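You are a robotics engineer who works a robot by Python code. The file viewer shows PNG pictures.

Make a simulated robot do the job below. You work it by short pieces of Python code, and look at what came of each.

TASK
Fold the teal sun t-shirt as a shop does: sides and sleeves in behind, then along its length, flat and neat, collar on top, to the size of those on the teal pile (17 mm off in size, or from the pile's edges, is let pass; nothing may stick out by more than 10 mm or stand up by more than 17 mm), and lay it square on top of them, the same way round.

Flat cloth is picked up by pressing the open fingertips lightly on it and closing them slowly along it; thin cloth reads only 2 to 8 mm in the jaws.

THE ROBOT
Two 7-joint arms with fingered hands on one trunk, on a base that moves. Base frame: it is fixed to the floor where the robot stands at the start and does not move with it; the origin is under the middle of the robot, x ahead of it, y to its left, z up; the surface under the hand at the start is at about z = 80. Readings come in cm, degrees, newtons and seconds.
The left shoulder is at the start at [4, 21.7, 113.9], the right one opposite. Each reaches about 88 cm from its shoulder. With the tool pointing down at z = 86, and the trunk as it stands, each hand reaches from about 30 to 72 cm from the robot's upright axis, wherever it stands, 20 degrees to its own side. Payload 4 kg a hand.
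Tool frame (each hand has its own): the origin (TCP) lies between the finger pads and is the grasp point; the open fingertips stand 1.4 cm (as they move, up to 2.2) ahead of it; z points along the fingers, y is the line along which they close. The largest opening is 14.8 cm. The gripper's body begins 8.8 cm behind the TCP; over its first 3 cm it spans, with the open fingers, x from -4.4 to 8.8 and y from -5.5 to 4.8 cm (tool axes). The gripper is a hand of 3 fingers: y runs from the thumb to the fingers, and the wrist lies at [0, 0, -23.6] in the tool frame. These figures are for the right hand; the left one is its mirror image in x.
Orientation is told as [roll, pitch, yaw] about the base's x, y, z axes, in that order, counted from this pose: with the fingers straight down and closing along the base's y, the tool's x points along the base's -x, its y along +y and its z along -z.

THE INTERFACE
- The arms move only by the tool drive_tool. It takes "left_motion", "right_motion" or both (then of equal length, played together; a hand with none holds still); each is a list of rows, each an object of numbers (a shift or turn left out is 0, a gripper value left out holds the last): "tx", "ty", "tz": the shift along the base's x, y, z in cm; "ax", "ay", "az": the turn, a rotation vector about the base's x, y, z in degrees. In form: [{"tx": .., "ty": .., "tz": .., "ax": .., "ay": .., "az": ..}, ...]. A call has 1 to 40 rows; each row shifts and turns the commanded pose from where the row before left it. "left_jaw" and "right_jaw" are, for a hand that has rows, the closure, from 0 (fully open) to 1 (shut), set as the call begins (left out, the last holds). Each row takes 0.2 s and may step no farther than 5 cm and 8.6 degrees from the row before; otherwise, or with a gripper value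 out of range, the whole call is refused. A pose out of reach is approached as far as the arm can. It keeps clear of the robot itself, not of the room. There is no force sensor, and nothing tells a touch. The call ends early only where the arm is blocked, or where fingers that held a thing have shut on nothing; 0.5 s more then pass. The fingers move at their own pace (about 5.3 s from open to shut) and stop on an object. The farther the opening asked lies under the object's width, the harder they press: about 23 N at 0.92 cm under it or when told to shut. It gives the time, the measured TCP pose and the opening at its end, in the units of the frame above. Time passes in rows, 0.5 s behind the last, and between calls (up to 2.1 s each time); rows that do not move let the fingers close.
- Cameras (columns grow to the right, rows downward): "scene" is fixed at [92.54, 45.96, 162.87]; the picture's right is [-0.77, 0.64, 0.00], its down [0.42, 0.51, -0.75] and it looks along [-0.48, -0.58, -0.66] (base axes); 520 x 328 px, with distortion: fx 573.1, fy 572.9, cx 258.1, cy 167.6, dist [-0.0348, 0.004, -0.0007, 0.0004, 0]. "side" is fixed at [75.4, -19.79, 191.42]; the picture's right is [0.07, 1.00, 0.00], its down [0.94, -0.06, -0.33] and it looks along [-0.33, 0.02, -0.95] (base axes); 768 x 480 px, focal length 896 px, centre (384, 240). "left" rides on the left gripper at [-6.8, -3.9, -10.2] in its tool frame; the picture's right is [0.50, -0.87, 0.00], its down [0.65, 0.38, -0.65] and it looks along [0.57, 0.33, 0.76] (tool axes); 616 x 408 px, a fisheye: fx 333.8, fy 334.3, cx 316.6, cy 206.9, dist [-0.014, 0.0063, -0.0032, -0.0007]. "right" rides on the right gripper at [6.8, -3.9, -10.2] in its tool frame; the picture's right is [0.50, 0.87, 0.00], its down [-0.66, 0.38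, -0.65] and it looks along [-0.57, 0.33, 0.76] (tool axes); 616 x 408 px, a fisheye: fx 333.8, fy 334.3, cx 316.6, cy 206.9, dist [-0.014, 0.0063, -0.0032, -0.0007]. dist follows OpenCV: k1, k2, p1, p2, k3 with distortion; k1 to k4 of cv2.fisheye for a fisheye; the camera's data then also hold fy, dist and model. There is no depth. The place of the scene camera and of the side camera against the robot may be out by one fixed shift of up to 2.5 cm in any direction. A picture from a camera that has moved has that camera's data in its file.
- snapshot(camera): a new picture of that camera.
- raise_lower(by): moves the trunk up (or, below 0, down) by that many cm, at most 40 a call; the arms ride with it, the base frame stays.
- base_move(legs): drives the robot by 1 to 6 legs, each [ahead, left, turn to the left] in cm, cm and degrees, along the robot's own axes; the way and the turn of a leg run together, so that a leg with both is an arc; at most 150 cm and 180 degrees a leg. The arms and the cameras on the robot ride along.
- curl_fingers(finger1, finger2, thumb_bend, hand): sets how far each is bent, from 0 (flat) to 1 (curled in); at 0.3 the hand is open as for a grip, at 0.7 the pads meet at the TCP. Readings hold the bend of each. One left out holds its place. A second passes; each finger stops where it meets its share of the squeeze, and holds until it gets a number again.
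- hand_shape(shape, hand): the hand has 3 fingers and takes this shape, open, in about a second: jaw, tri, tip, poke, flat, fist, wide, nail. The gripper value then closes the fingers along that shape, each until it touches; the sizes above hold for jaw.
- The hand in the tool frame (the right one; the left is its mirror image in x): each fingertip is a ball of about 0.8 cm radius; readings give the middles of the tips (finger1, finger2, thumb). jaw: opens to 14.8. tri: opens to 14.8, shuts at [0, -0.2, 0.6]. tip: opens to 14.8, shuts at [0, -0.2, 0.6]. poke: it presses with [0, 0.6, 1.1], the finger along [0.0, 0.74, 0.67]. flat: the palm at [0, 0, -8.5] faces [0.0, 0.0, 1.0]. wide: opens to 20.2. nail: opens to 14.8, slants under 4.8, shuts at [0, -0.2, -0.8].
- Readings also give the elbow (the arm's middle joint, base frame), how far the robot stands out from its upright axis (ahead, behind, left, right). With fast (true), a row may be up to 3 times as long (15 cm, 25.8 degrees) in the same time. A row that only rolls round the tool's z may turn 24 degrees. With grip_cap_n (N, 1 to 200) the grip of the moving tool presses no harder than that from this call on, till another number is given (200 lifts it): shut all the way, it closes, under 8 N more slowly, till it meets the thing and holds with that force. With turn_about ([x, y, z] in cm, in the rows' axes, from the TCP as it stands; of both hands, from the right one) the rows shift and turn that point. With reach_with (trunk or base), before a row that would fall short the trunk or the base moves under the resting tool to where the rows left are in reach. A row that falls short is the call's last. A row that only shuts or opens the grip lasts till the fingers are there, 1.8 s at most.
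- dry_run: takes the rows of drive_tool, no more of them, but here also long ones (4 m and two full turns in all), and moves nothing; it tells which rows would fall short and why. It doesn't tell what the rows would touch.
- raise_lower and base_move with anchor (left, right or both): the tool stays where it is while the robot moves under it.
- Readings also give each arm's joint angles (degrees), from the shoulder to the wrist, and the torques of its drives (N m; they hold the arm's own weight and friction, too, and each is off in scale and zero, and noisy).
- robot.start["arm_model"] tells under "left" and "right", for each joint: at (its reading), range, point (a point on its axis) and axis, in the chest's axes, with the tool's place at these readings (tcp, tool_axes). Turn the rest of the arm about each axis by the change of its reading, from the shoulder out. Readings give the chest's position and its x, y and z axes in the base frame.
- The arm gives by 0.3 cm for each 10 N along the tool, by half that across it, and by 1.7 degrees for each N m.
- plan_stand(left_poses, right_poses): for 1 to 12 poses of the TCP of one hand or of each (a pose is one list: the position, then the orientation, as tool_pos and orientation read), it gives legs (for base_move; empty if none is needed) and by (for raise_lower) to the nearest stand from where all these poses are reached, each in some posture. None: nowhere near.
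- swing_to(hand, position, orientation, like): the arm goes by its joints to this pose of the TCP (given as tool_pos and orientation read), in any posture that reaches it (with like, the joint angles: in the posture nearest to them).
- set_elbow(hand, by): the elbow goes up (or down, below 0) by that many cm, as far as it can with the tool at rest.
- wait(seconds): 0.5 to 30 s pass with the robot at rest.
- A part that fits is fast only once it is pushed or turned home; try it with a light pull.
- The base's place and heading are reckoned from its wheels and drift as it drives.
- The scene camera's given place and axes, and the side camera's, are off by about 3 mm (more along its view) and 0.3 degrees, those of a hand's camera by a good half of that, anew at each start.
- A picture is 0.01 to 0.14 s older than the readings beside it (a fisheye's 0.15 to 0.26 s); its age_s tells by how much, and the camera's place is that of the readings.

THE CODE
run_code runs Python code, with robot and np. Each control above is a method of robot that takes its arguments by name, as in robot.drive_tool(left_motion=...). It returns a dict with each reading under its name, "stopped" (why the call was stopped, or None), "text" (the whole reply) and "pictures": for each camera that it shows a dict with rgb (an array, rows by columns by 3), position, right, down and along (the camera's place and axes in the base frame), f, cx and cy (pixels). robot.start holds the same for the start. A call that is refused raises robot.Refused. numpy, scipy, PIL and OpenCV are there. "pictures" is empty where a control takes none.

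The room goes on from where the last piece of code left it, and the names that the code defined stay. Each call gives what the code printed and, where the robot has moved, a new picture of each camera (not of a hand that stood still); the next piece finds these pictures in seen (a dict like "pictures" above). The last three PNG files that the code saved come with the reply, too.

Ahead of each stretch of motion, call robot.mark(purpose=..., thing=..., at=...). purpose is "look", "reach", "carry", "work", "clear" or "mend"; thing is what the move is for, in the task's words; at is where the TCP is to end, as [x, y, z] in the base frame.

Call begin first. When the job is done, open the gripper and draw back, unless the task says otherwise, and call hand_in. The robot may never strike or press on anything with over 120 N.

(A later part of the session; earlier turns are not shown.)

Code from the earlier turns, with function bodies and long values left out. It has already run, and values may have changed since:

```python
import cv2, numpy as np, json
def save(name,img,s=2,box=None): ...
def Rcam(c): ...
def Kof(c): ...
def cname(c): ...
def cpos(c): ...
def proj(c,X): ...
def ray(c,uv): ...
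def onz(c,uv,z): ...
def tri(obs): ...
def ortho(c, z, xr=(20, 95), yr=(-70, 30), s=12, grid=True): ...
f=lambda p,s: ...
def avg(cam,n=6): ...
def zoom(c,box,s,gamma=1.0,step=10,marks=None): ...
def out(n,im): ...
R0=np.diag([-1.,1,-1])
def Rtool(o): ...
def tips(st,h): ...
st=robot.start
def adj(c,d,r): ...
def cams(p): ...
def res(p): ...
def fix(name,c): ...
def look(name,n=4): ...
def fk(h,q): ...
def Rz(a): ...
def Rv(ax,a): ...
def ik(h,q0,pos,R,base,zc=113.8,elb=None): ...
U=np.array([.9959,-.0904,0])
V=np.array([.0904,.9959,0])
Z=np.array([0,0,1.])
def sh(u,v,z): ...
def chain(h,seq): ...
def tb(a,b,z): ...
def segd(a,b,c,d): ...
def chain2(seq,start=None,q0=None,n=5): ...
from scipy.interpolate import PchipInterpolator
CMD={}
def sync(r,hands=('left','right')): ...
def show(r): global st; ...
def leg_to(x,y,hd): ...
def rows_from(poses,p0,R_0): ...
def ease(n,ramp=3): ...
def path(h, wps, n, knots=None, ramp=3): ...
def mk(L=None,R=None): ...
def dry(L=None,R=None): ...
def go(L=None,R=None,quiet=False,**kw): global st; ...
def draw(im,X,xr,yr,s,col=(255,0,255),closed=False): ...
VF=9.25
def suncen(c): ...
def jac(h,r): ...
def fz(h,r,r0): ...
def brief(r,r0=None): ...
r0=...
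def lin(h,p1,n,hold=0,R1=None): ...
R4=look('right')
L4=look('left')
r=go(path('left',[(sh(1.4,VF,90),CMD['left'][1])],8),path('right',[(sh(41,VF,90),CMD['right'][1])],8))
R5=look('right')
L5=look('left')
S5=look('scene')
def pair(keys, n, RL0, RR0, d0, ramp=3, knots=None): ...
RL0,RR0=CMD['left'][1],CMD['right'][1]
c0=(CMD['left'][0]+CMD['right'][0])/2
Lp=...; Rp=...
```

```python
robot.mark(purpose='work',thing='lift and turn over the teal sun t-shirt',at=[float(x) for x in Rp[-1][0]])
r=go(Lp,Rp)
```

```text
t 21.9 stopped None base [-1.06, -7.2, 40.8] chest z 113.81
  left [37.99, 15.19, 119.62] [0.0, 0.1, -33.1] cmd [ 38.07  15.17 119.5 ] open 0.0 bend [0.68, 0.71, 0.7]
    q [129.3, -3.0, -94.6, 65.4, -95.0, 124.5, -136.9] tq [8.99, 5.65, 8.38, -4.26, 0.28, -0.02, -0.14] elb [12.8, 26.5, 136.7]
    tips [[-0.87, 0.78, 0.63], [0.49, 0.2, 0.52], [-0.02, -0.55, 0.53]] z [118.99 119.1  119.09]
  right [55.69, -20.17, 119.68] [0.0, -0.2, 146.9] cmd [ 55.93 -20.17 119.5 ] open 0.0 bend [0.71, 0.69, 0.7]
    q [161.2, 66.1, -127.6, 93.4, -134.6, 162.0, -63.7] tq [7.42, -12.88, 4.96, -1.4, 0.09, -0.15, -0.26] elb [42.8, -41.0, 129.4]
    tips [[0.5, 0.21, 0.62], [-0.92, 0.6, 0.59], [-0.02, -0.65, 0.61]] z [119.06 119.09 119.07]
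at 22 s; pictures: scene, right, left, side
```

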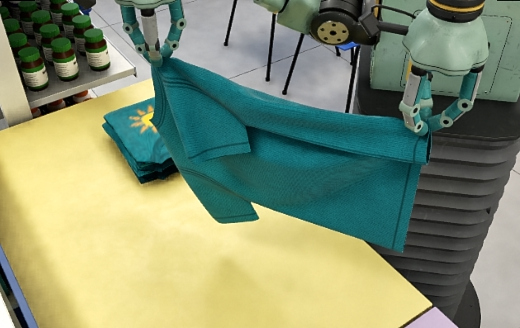

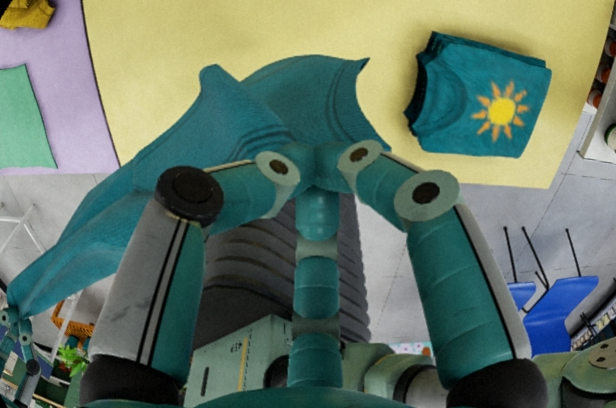

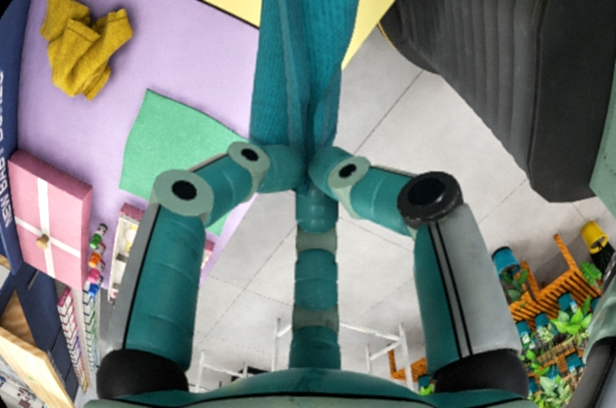

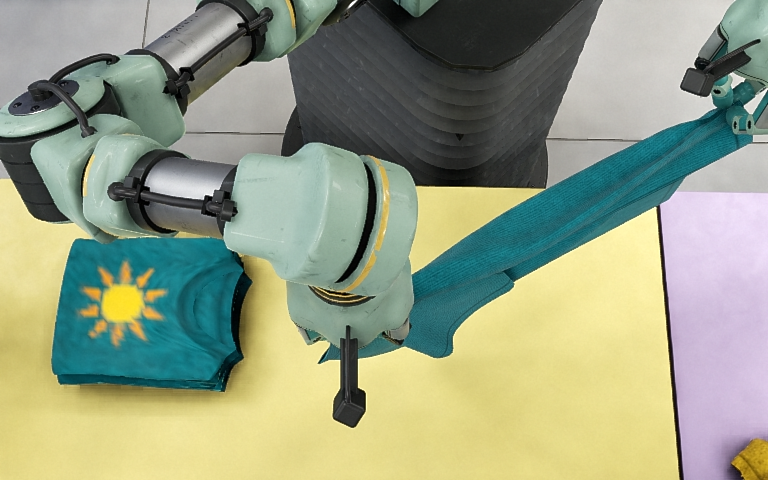

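```python
S6=look('scene'); D6=look('side'); R6=look('right'); L6=look('left')
out('a.png',zoom(S6,(120,20,470,270),4.5,.65,20))
out('b.png',zoom(D6,(300,50,768,400),3.3,.65,20))
pl,pr=np.array(st['left_tool_pos']),np.array(st['right_tool_pos'])
def onplane(c,uv,pl,pr):
    d=(pr-pl)/np.linalg.norm(pr-pl); n=np.cross(d,Z); dd=ray(c,uv); X=cpos(c)+dd*((pl-cpos(c))@n)/(dd@n); return np.array([(X-pl)@d,X[2]])
for nm,uv in [('tipB',(219,223)),('lowB',(258,218)),('hemB',(403,251)),('hemA',(424,163)),('tipA',(189,161)),('mid',(290,104))]: print(nm,onplane(S6,uv,pl,pr))
print(st['stands out'])
```

```text
tipB [30.65 87.19]
lowB [23.03 91.75]
hemB [-1.33 94.74]
hemA [ -1.08 112.63]
tipA [ 35.6  100.16]
mid [ 18.23 116.67]
[50.0, 28.0, 28.0, 62.0]
at 22 s; pictures: a.png, b.png
```

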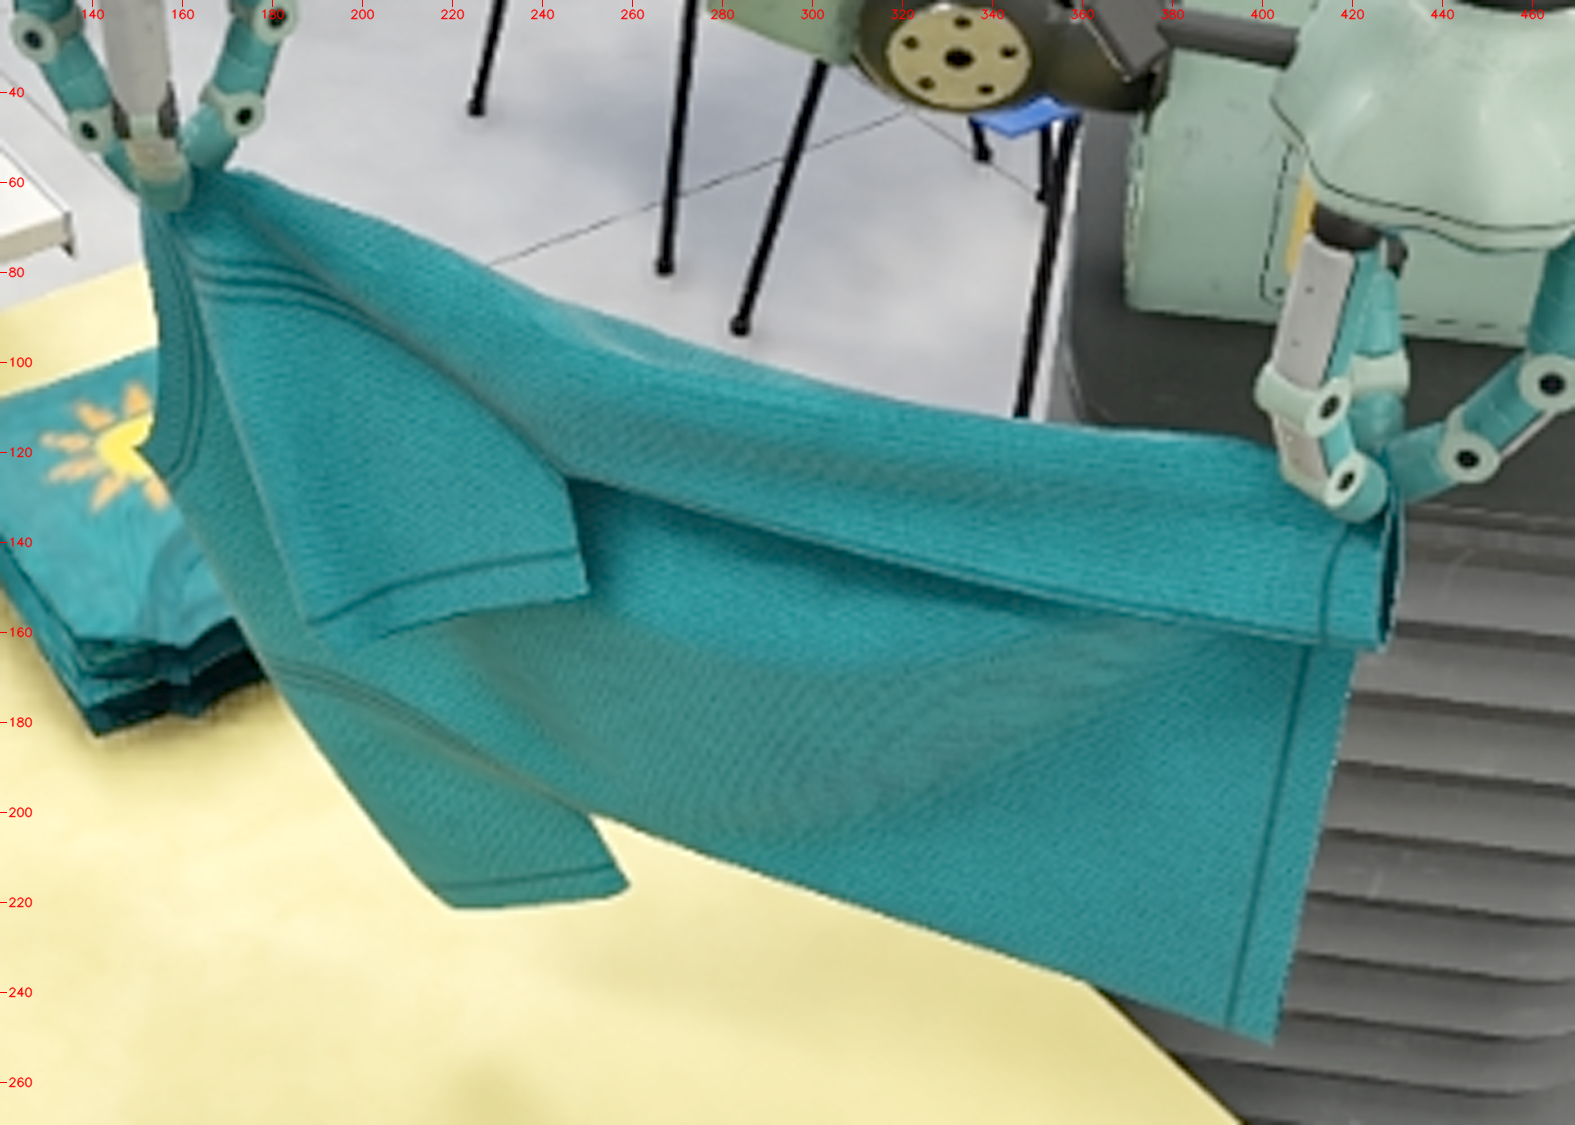

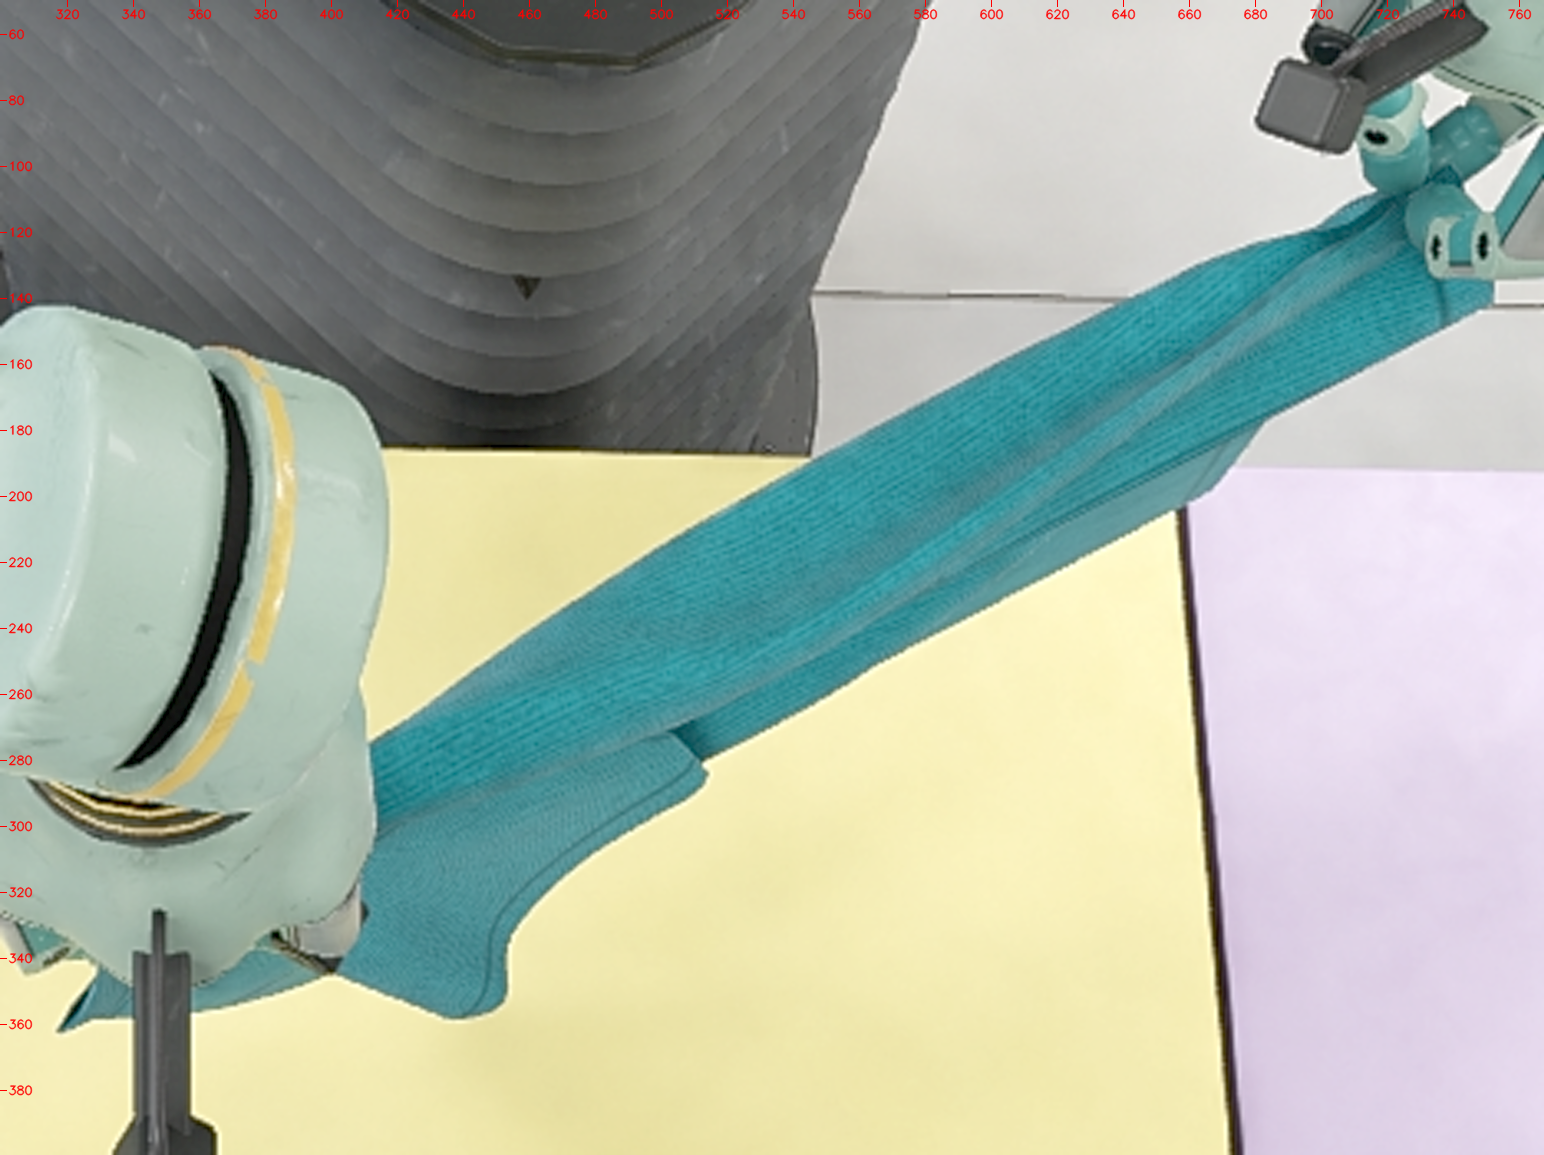

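```python
robot.mark(purpose='work',thing='turn over the teal sun t-shirt',at=[float(x) for x in CMD['right'][0]])
r=robot.base_move(legs=[[0,0,-38]],anchor='both'); sync(r); show(r); print(r['text'][:200])
```

```text
t 28.4 stopped None base [-0.71, -7.09, 2.9] chest z 113.83
  left [37.78, 15.44, 119.58] [-0.1, -0.1, -33.4] cmd [ 37.78  15.44 119.58] open 0.0 bend [0.68, 0.71, 0.7]
    q [135.9, 40.9, -98.5, 101.6, -99.2, 130.8, -110.7] tq [7.39, -4.5, 8.76, -4.08, 0.27, 0.09, -0.17] elb [21.9, 37.2, 134.8]
    tips [[-0.87, 0.78, 0.63], [0.49, 0.2, 0.52], [-0.02, -0.55, 0.53]] z [118.95 119.06 119.05]
  right [55.79, -19.88, 119.75] [-0.1, -0.2, 146.7] cmd [ 55.79 -19.88 119.75] open 0.0 bend [0.71, 0.69, 0.7]
    q [124.8, 17.9, -101.4, 56.4, -114.1, 137.6, -66.4] tq [16.39, -0.91, 4.54, -1.51, 0.02, -0.11, -0.2] elb [34.2, -35.6, 133.8]
    tips [[0.5, 0.21, 0.62], [-0.92, 0.6, 0.59], [-0.02, -0.65, 0.61]] z [119.13 119.16 119.14]
time: 28.4
left_tool_pos: [37.78, 15.44, 119.58]
left_orientation: [-0.1, -0.1, -33.4]
left_opening: 0.0
left_shape: jaw
left_bend: [0.68, 0.71, 0.7]
left_fingertips: [[-0.87, 0.78, 0.63], [0.49, 0.2,
at 28 s; pictures: scene, right, side
```

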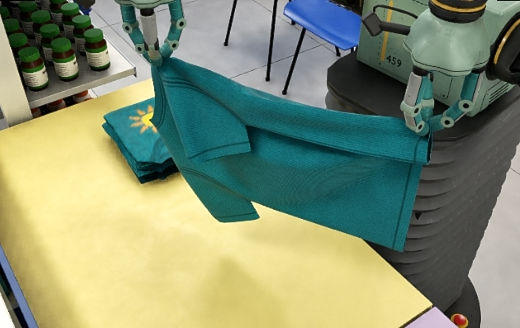

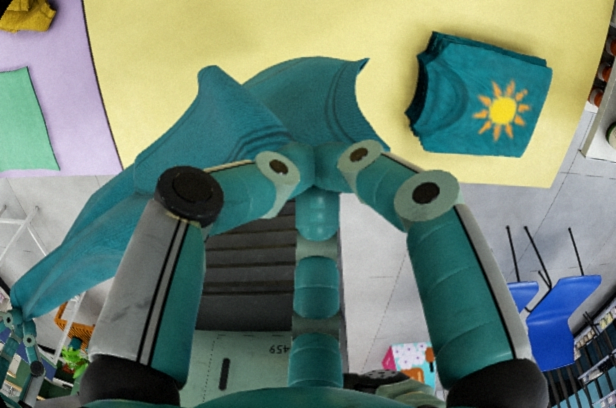

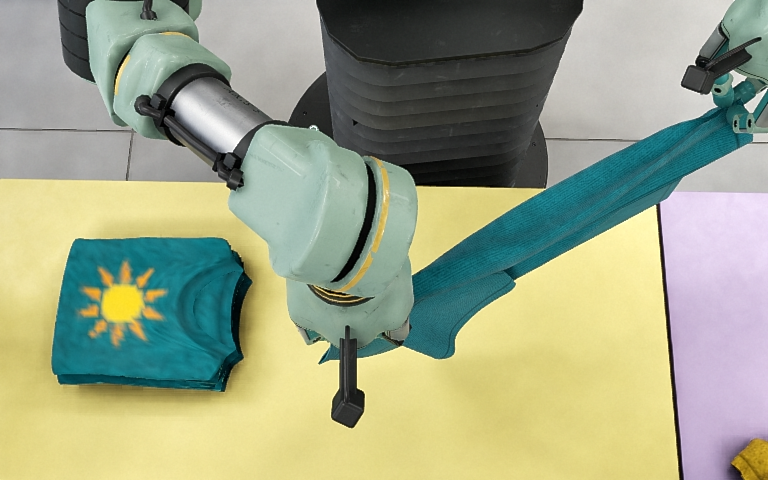

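```python
c0=(CMD['left'][0]+CMD['right'][0])/2; dd=CMD['right'][0]-CMD['left'][0]
ph0=np.degrees(np.arctan2(dd[1],dd[0]))+5.19; print(c0,ph0,np.linalg.norm(dd))
def key(a,b,z,phi,tl,hf): p_=tb(a,b,z); return [p_[0],p_[1],z,phi,tl,hf]
BC=-3.8
Lp,Rp=pair([[c0[0],c0[1],c0[2],ph0,0,np.linalg.norm(dd)/2],key(32,-2.2,118.5,-76,24,19.9),key(45.5,BC,116,-90,46,19.95)],18,RL0,RR0,U,ramp=4)
res_=robot.dry_run(**mk(Lp,Rp))['text']; print(res_[:400])
if res_.startswith('every row'):
    robot.mark(purpose='work',thing='turn over the teal sun t-shirt',at=[float(x) for x in Rp[-1][0]])
    r=go(Lp,Rp)
    Lp,Rp=pair([key(45.5,BC,116,-90,46,19.95),key(42.5,BC,112.5,-90,43,19.95),key(31,BC,104.5,-90,32,19.95),key(17.5,BC,93.5,-90,20,19.95),key(7.5,BC,85,-90,12,19.95),key(4.5,BC,82.6,-90,10,19.9)],30,RL0,RR0,U,ramp=3,knots=[0,.08,.33,.66,.92,1])
    dry(Lp,Rp)
```

```text
[ 46.78  -2.22 119.66] -57.79253808261599 39.64708564320964
every row is in reach
left fingertips at the last pose, as now bent (base frame): [[77.3, 11.3, 116.4], [76.5, 12.3, 115.6], [76.2, 11.5, 115.2]]
right fingertips at the last pose, as now bent (base frame): [[72.9, -28.5, 115.5], [72.3, -27.5, 114.8], [73.3, -27.7, 115.9]]
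t 33.4 stopped None base [-0.71, -7.08, 2.9] chest z 113.83
  left [76.15, 11.76, 116.01] [41.9, -21.1, -73.4] cmd [ 76.12  11.97 116.  ] open 0.0 bend [0.69, 0.71, 0.7]
    q [110.5, 20.6, -94.6, 57.1, -119.2, 73.2, -137.7] tq [13.03, -1.29, 9.21, -2.32, -0.08, -0.36, -0.11] elb [34.7, 26.3, 126.0]
    tips [[-0.88, 0.8, 0.47], [0.49, 0.2, 0.52], [-0.02, -0.55, 0.53]] z [116.5  115.6  115.31]
  right [72.45, -28.01, 115.93] [-41.7, 20.9, 106.8] cmd [ 72.52 -27.77 116.  ] open 0.0 bend [0.71, 0.69, 0.7]
    q [107.7, 33.3, -85.1, 77.7, -143.3, 94.4, -5.6] tq [18.13, -0.54, 5.95, -0.03, -0.41, -0.57, -0.18] elb [35.6, -44.7, 124.0]
    tips [[0.5, 0.21, 0.62], [-0.8, 0.71, 0.6], [-0.02, -0.65, 0.61]] z [115.55 114.78 115.9 ]
right hand would fall short: row 27, 28, 29 (row 27: joint 4 at its end (1 is at the shoulder); short by 1.9 cm and 1.0 degrees; the last pose is in reach with the trunk moved by 5.0 cm; with reach_with the robot looks for a place from which the rows are in reach)
left fingertips at the last pose, as now bent (base frame): [[36.4, 15.0, 82.3], [35.3, 16.0, 82.1], [34.9, 15.2, 81.9]]
right fingertips at the last pose, as now bent (base frame): [[31.7, -24.7, 81.9], [30.7, -23.8, 81.7], [32.2, -23.9, 82.0]]
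at 34 s; pictures: scene, right, left, side
```

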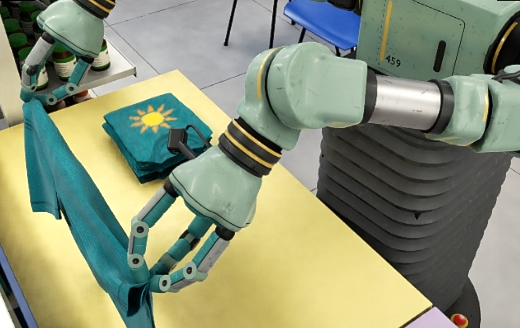

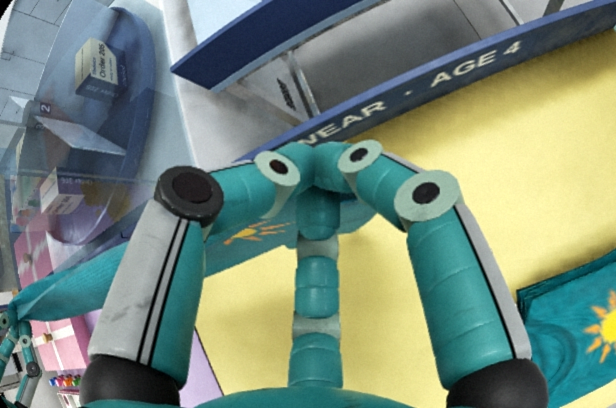

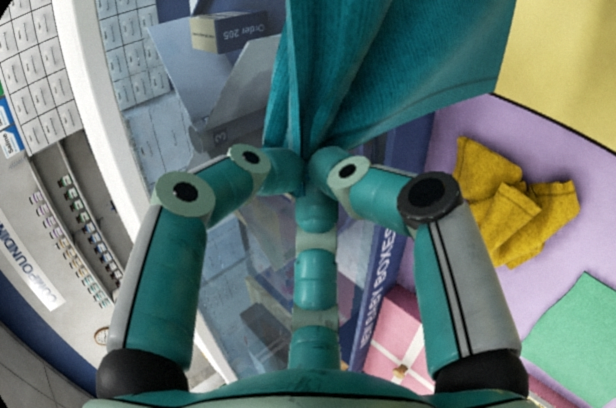

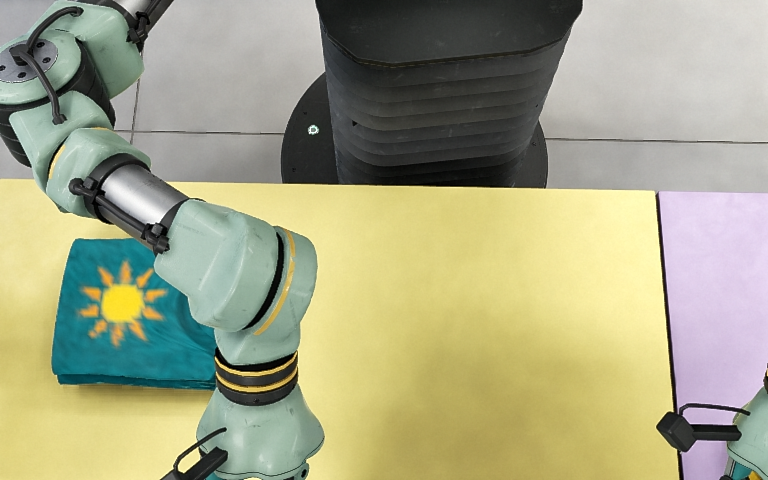

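```python
Lp,Rp=pair([key(45.5,BC,116,-90,46,19.95),key(42.5,BC,112.5,-90,43,19.95),key(31,BC,104.5,-90,31,19.95),key(18,BC,93.5,-90,15,19.95),key(8,BC,85.2,-90,4,19.95),key(5,BC,82.7,-90,1,19.9)],30,RL0,RR0,U,ramp=3,knots=[0,.08,.33,.66,.92,1])
res_=robot.dry_run(**mk(Lp,Rp))['text']; print(res_[:400])
if res_.startswith('every row'):
    robot.mark(purpose='work',thing='lay the teal sun t-shirt face down with its first side folded in',at=[float(x) for x in Rp[-1][0]])
    r=go(Lp,Rp)
```

```text
every row is in reach
left fingertips at the last pose, as now bent (base frame): [[36.9, 15.0, 82.2], [35.8, 16.0, 82.2], [35.3, 15.2, 82.1]]
right fingertips at the last pose, as now bent (base frame): [[32.2, -24.7, 82.0], [31.2, -23.8, 82.0], [32.7, -24.0, 82.0]]
t 41.3 stopped None base [-0.71, -7.08, 2.9] chest z 113.78
  left [35.81, 15.47, 82.71] [1.1, -0.5, -65.2] cmd [35.78 15.58 82.7 ] open 0.0 bend [0.69, 0.71, 0.7]
    q [93.0, 48.2, -110.2, 129.9, -127.8, 89.1, -101.1] tq [7.44, -1.32, 9.42, 0.43, 0.29, 0.1, -0.1] elb [27.3, 41.2, 114.2]
    tips [[-0.88, 0.8, 0.47], [0.62, 0.23, 0.52], [-0.02, -0.55, 0.53]] z [82.26 82.19 82.17]
  right [32.08, -24.22, 82.58] [-0.9, 0.4, 114.8] cmd [ 32.19 -24.05  82.7 ] open 0.0 bend [0.71, 0.69, 0.7]
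    q [75.5, 47.3, -91.2, 140.9, -142.1, 109.9, 36.1] tq [10.85, 1.83, 4.17, 2.34, 0.13, 0.0, -0.18] elb [31.5, -52.2, 107.1]
    tips [[0.4, 0.3, 0.62], [-0.76, 0.53, 0.58], [-0.02, -0.65, 0.61]] z [81.96 81.99 81.98]
at 41 s; pictures: scene, right, left, side
```

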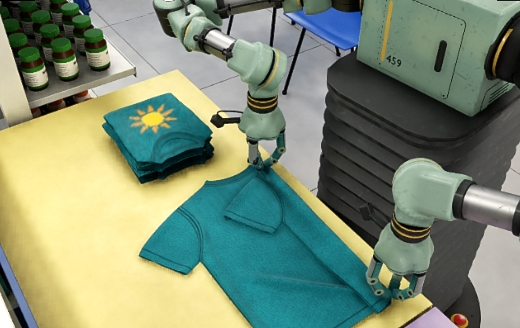

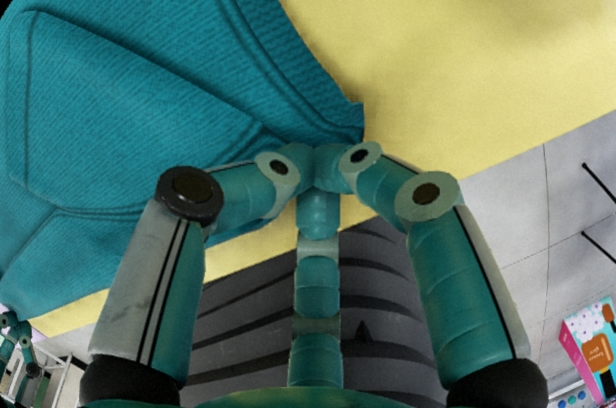

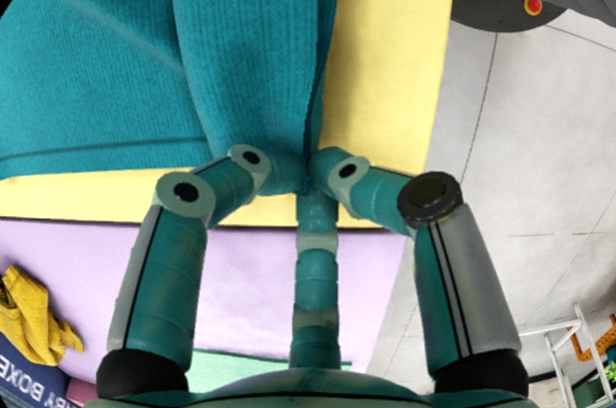

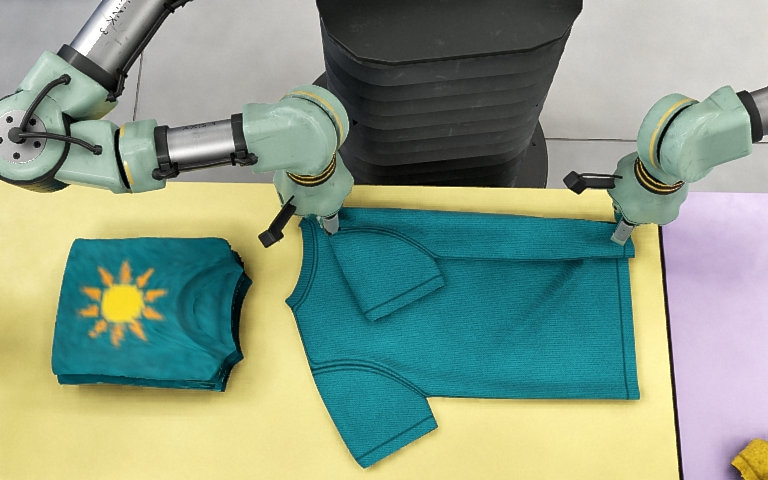

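```python
def ab(p_): q=np.array(p_,float)-tb(0,0,0); return np.array([q@U,q@V,q[2]])
def orthoT(c,z,ar=(-3,45),br=(-35,23),s=24,gamma=.7,grid=True):
    as_=ar[1]-(np.arange(int((ar[1]-ar[0])*s))+.5)/s; bs=br[1]-(np.arange(int((br[1]-br[0])*s))+.5)/s
    A,B=np.meshgrid(as_,bs,indexing='ij'); X=tb(0,0,z)+A[...,None]*U+B[...,None]*V
    uv=proj(c,X).astype(np.float32); im=cv2.remap(c['rgb'],uv[...,0],uv[...,1],cv2.INTER_CUBIC)
    im=(255*(im/255.)**gamma).astype(np.uint8)
    if grid:
        g=im.copy()
        for x in range(int(np.ceil(ar[0]/5))*5,int(ar[1])+1,5):
            r_=int(round((ar[1]-x)*s)); cv2.line(g,(0,r_),(im.shape[1],r_),(255,0,0),1)
        for y in range(int(np.ceil(br[0]/5))*5,int(br[1])+1,5):
            r_=int(round((br[1]-y)*s)); cv2.line(g,(r_,0),(r_,im.shape[0]),(255,0,0),1)
        im=cv2.addWeighted(im,.7,g,.3,0)
        for x in range(int(np.ceil(ar[0]/5))*5,int(ar[1])+1,5): cv2.putText(im,str(x),(2,int((ar[1]-x)*s)-2),0,.5,(255,0,0),1,cv2.LINE_AA)
        for y in range(int(np.ceil(br[0]/5))*5,int(br[1])+1,5): cv2.putText(im,str(y),(int((br[1]-y)*s)+2,14),0,.5,(255,0,0),1,cv2.LINE_AA)
    return im
S7=look('scene'); D7=look('side'); R7=look('right'); L7=look('left')
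out('a.png',orthoT(D7,80.5)); out('b.png',zoom(S7,(125,140,425,328),5,.65,20))
out('c.png',np.vstack([zoom(R7,(0,0,480,260),2.6,.6,50),zoom(L7,(0,0,480,230),2.6,.6,50)]))
```

```text
at 42 s; pictures: a.png, b.png, c.png
```

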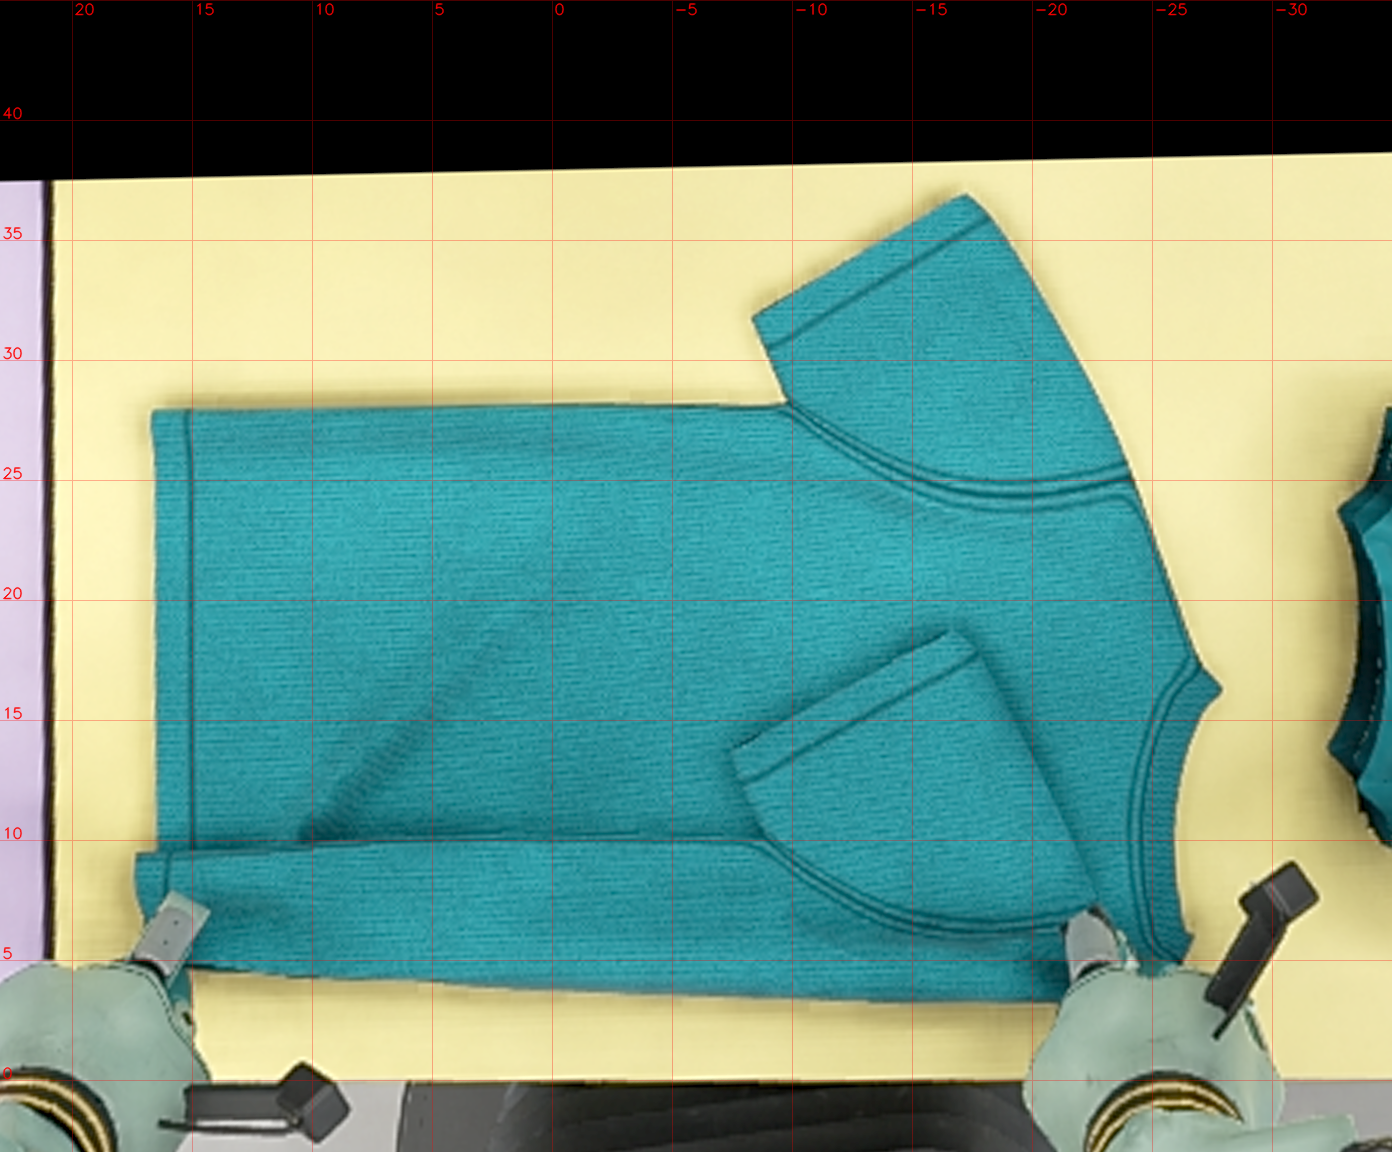

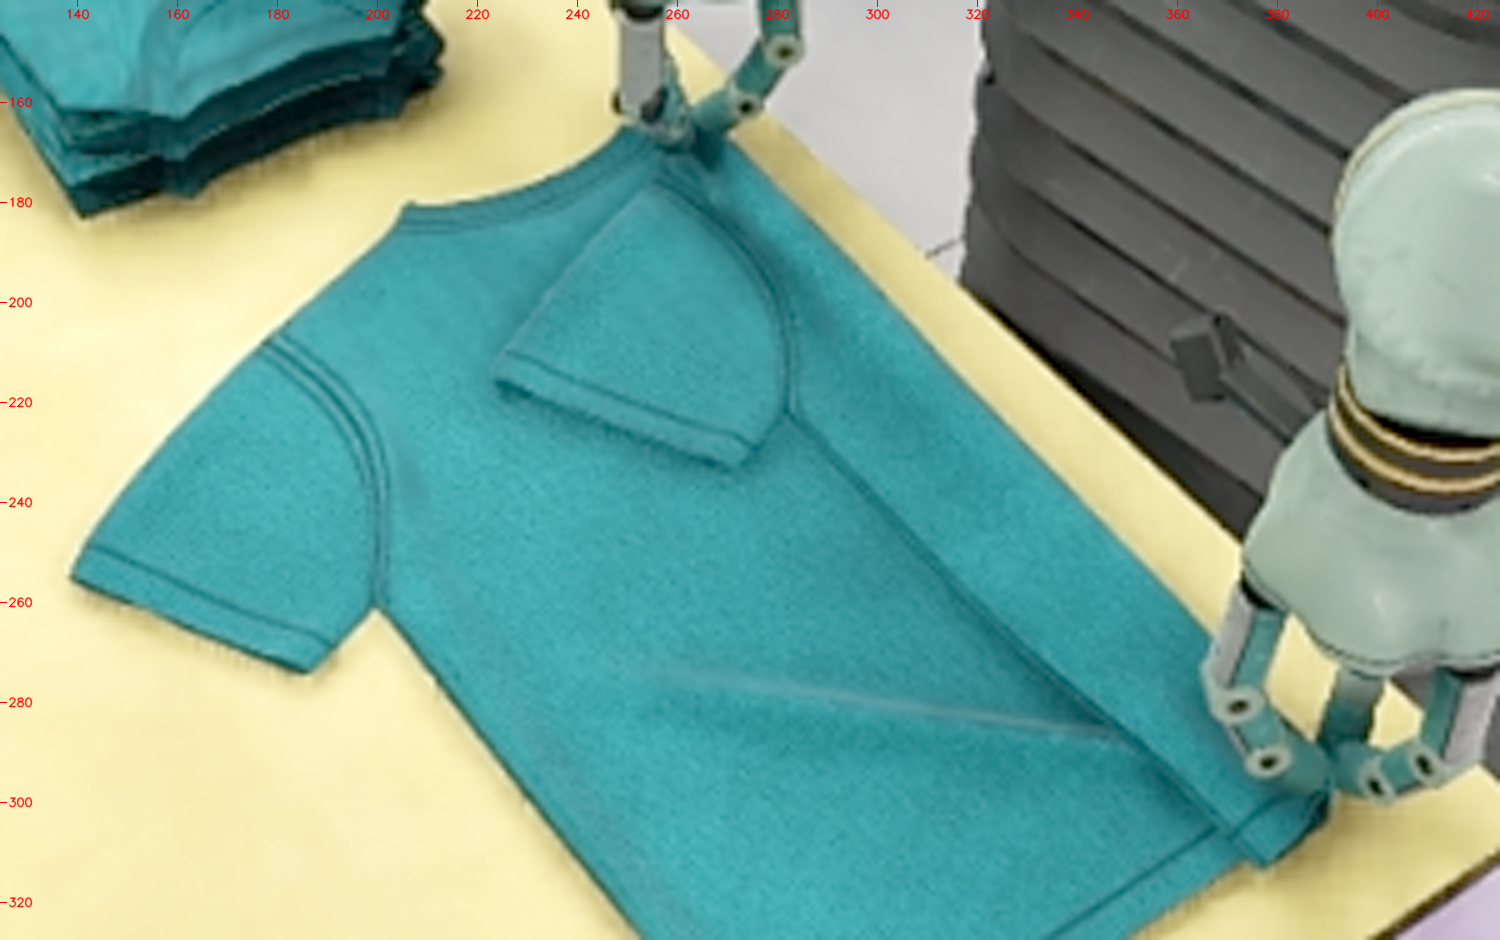

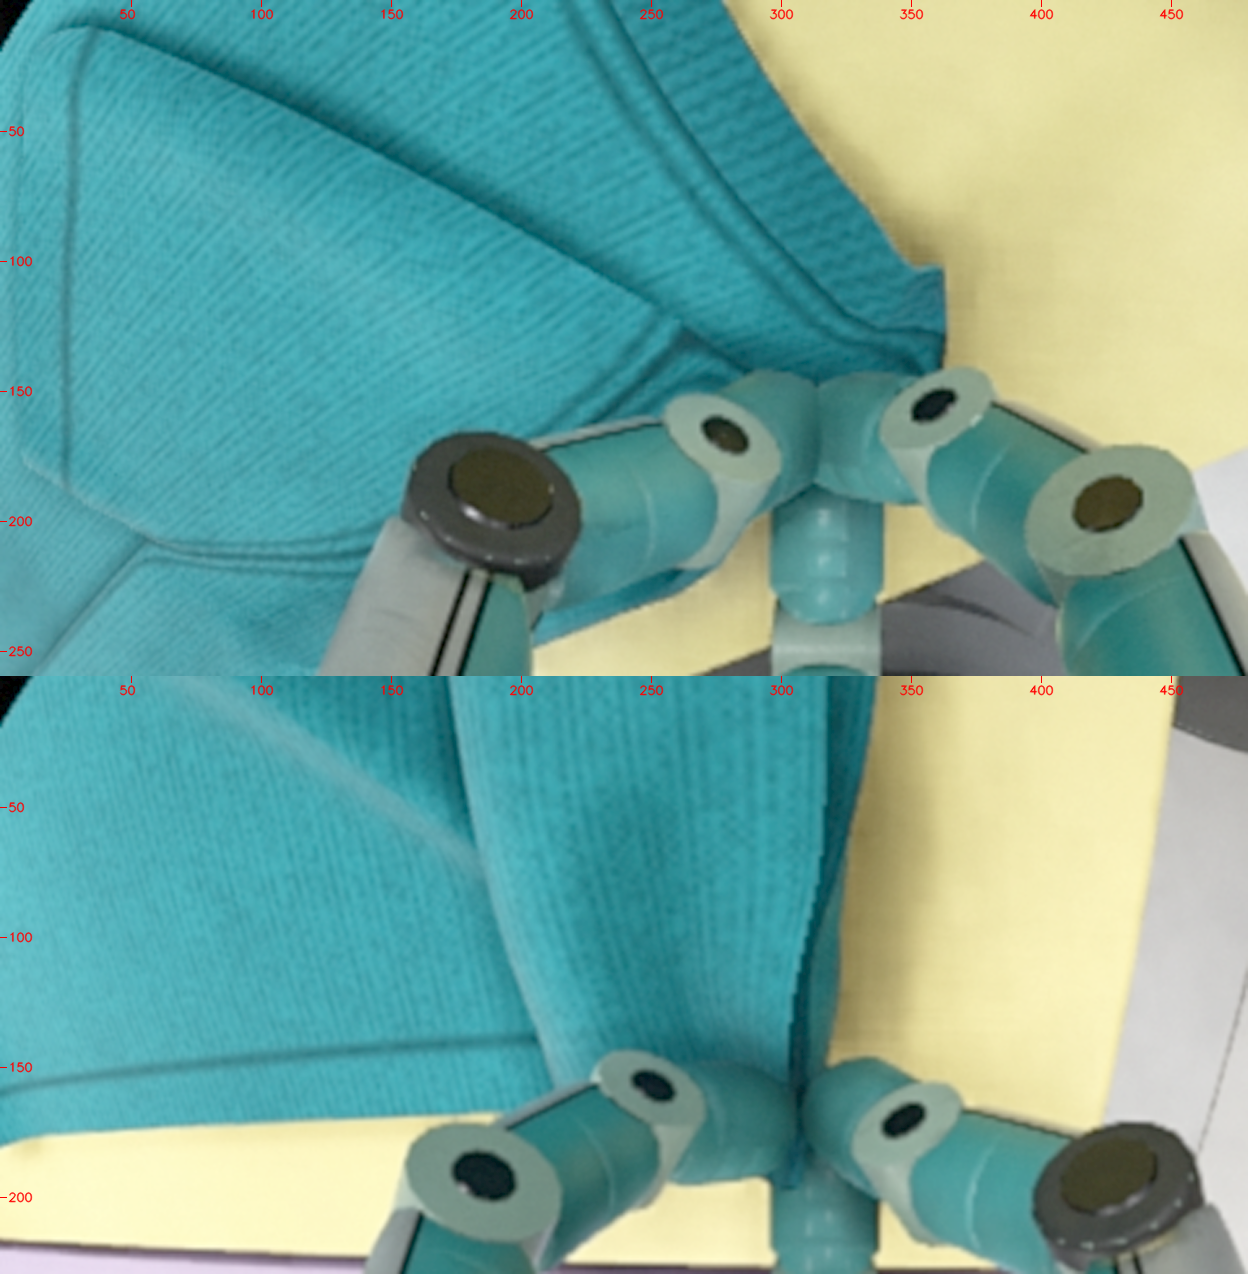

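```python
RLv,RRv=Rz(-65.2)@R0,Rz(114.8)@R0
al,ar_=ab(CMD['left'][0]),ab(CMD['right'][0])
robot.mark(purpose='clear',thing='let go of the first side fold of the teal sun t-shirt',at=[float(x) for x in tb(3.6,ar_[1],82.7)])
Lp=lin('left',tb(3.3,al[1]+.5,82.6),6); Rp=lin('right',tb(3.7,ar_[1]-.5,82.7),6)
print(robot.dry_run(**mk(Lp,Rp))['text'][:200])
r=go(Lp,Rp,left_jaw=.77,right_jaw=.77)
D8=look('side'); R8=look('right'); L8=look('left')
out('a.png',orthoT(D8,80.5))
out('c.png',np.vstack([zoom(R8,(0,0,480,260),2.6,.6,50),zoom(L8,(0,0,480,230),2.6,.6,50)]))
```

```text
every row is in reach
left fingertips at the last pose, as now bent (base frame): [[35.3, 15.7, 82.1], [34.1, 16.7, 82.1], [33.7, 15.8, 81.9]]
right fingertips at the last pose, as now bent (base fram
t 43.2 stopped None base [-0.71, -7.08, 2.9] chest z 113.78
  left [34.18, 16.06, 82.56] [1.1, -0.5, -65.2] cmd [34.14 16.23 82.6 ] open 3.53 bend [0.6, 0.61, 0.6]
    q [92.8, 50.0, -110.9, 133.1, -129.5, 89.4, -99.6] tq [7.16, -0.26, 9.17, 0.91, 0.32, 0.03, -0.17] elb [26.4, 42.0, 114.0]
    tips [[-2.26, 1.33, 0.62], [2.21, 1.33, 0.61], [0.0, -2.53, 0.59]] z [81.99 81.96 81.92]
  right [30.77, -24.6, 82.56] [-0.9, 0.4, 114.8] cmd [ 30.85 -24.43  82.7 ] open 3.56 bend [0.61, 0.61, 0.61]
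    q [75.0, 48.1, -91.5, 143.5, -143.2, 110.5, 37.7] tq [10.5, 2.31, 4.66, 2.16, 0.01, 0.05, -0.21] elb [31.1, -52.5, 106.9]
    tips [[2.31, 1.33, 0.63], [-2.21, 1.32, 0.54], [-0.05, -2.47, 0.6]] z [81.93 81.98 82.  ]
at 43 s; pictures: scene, right, left, side, a.png, c.png
```

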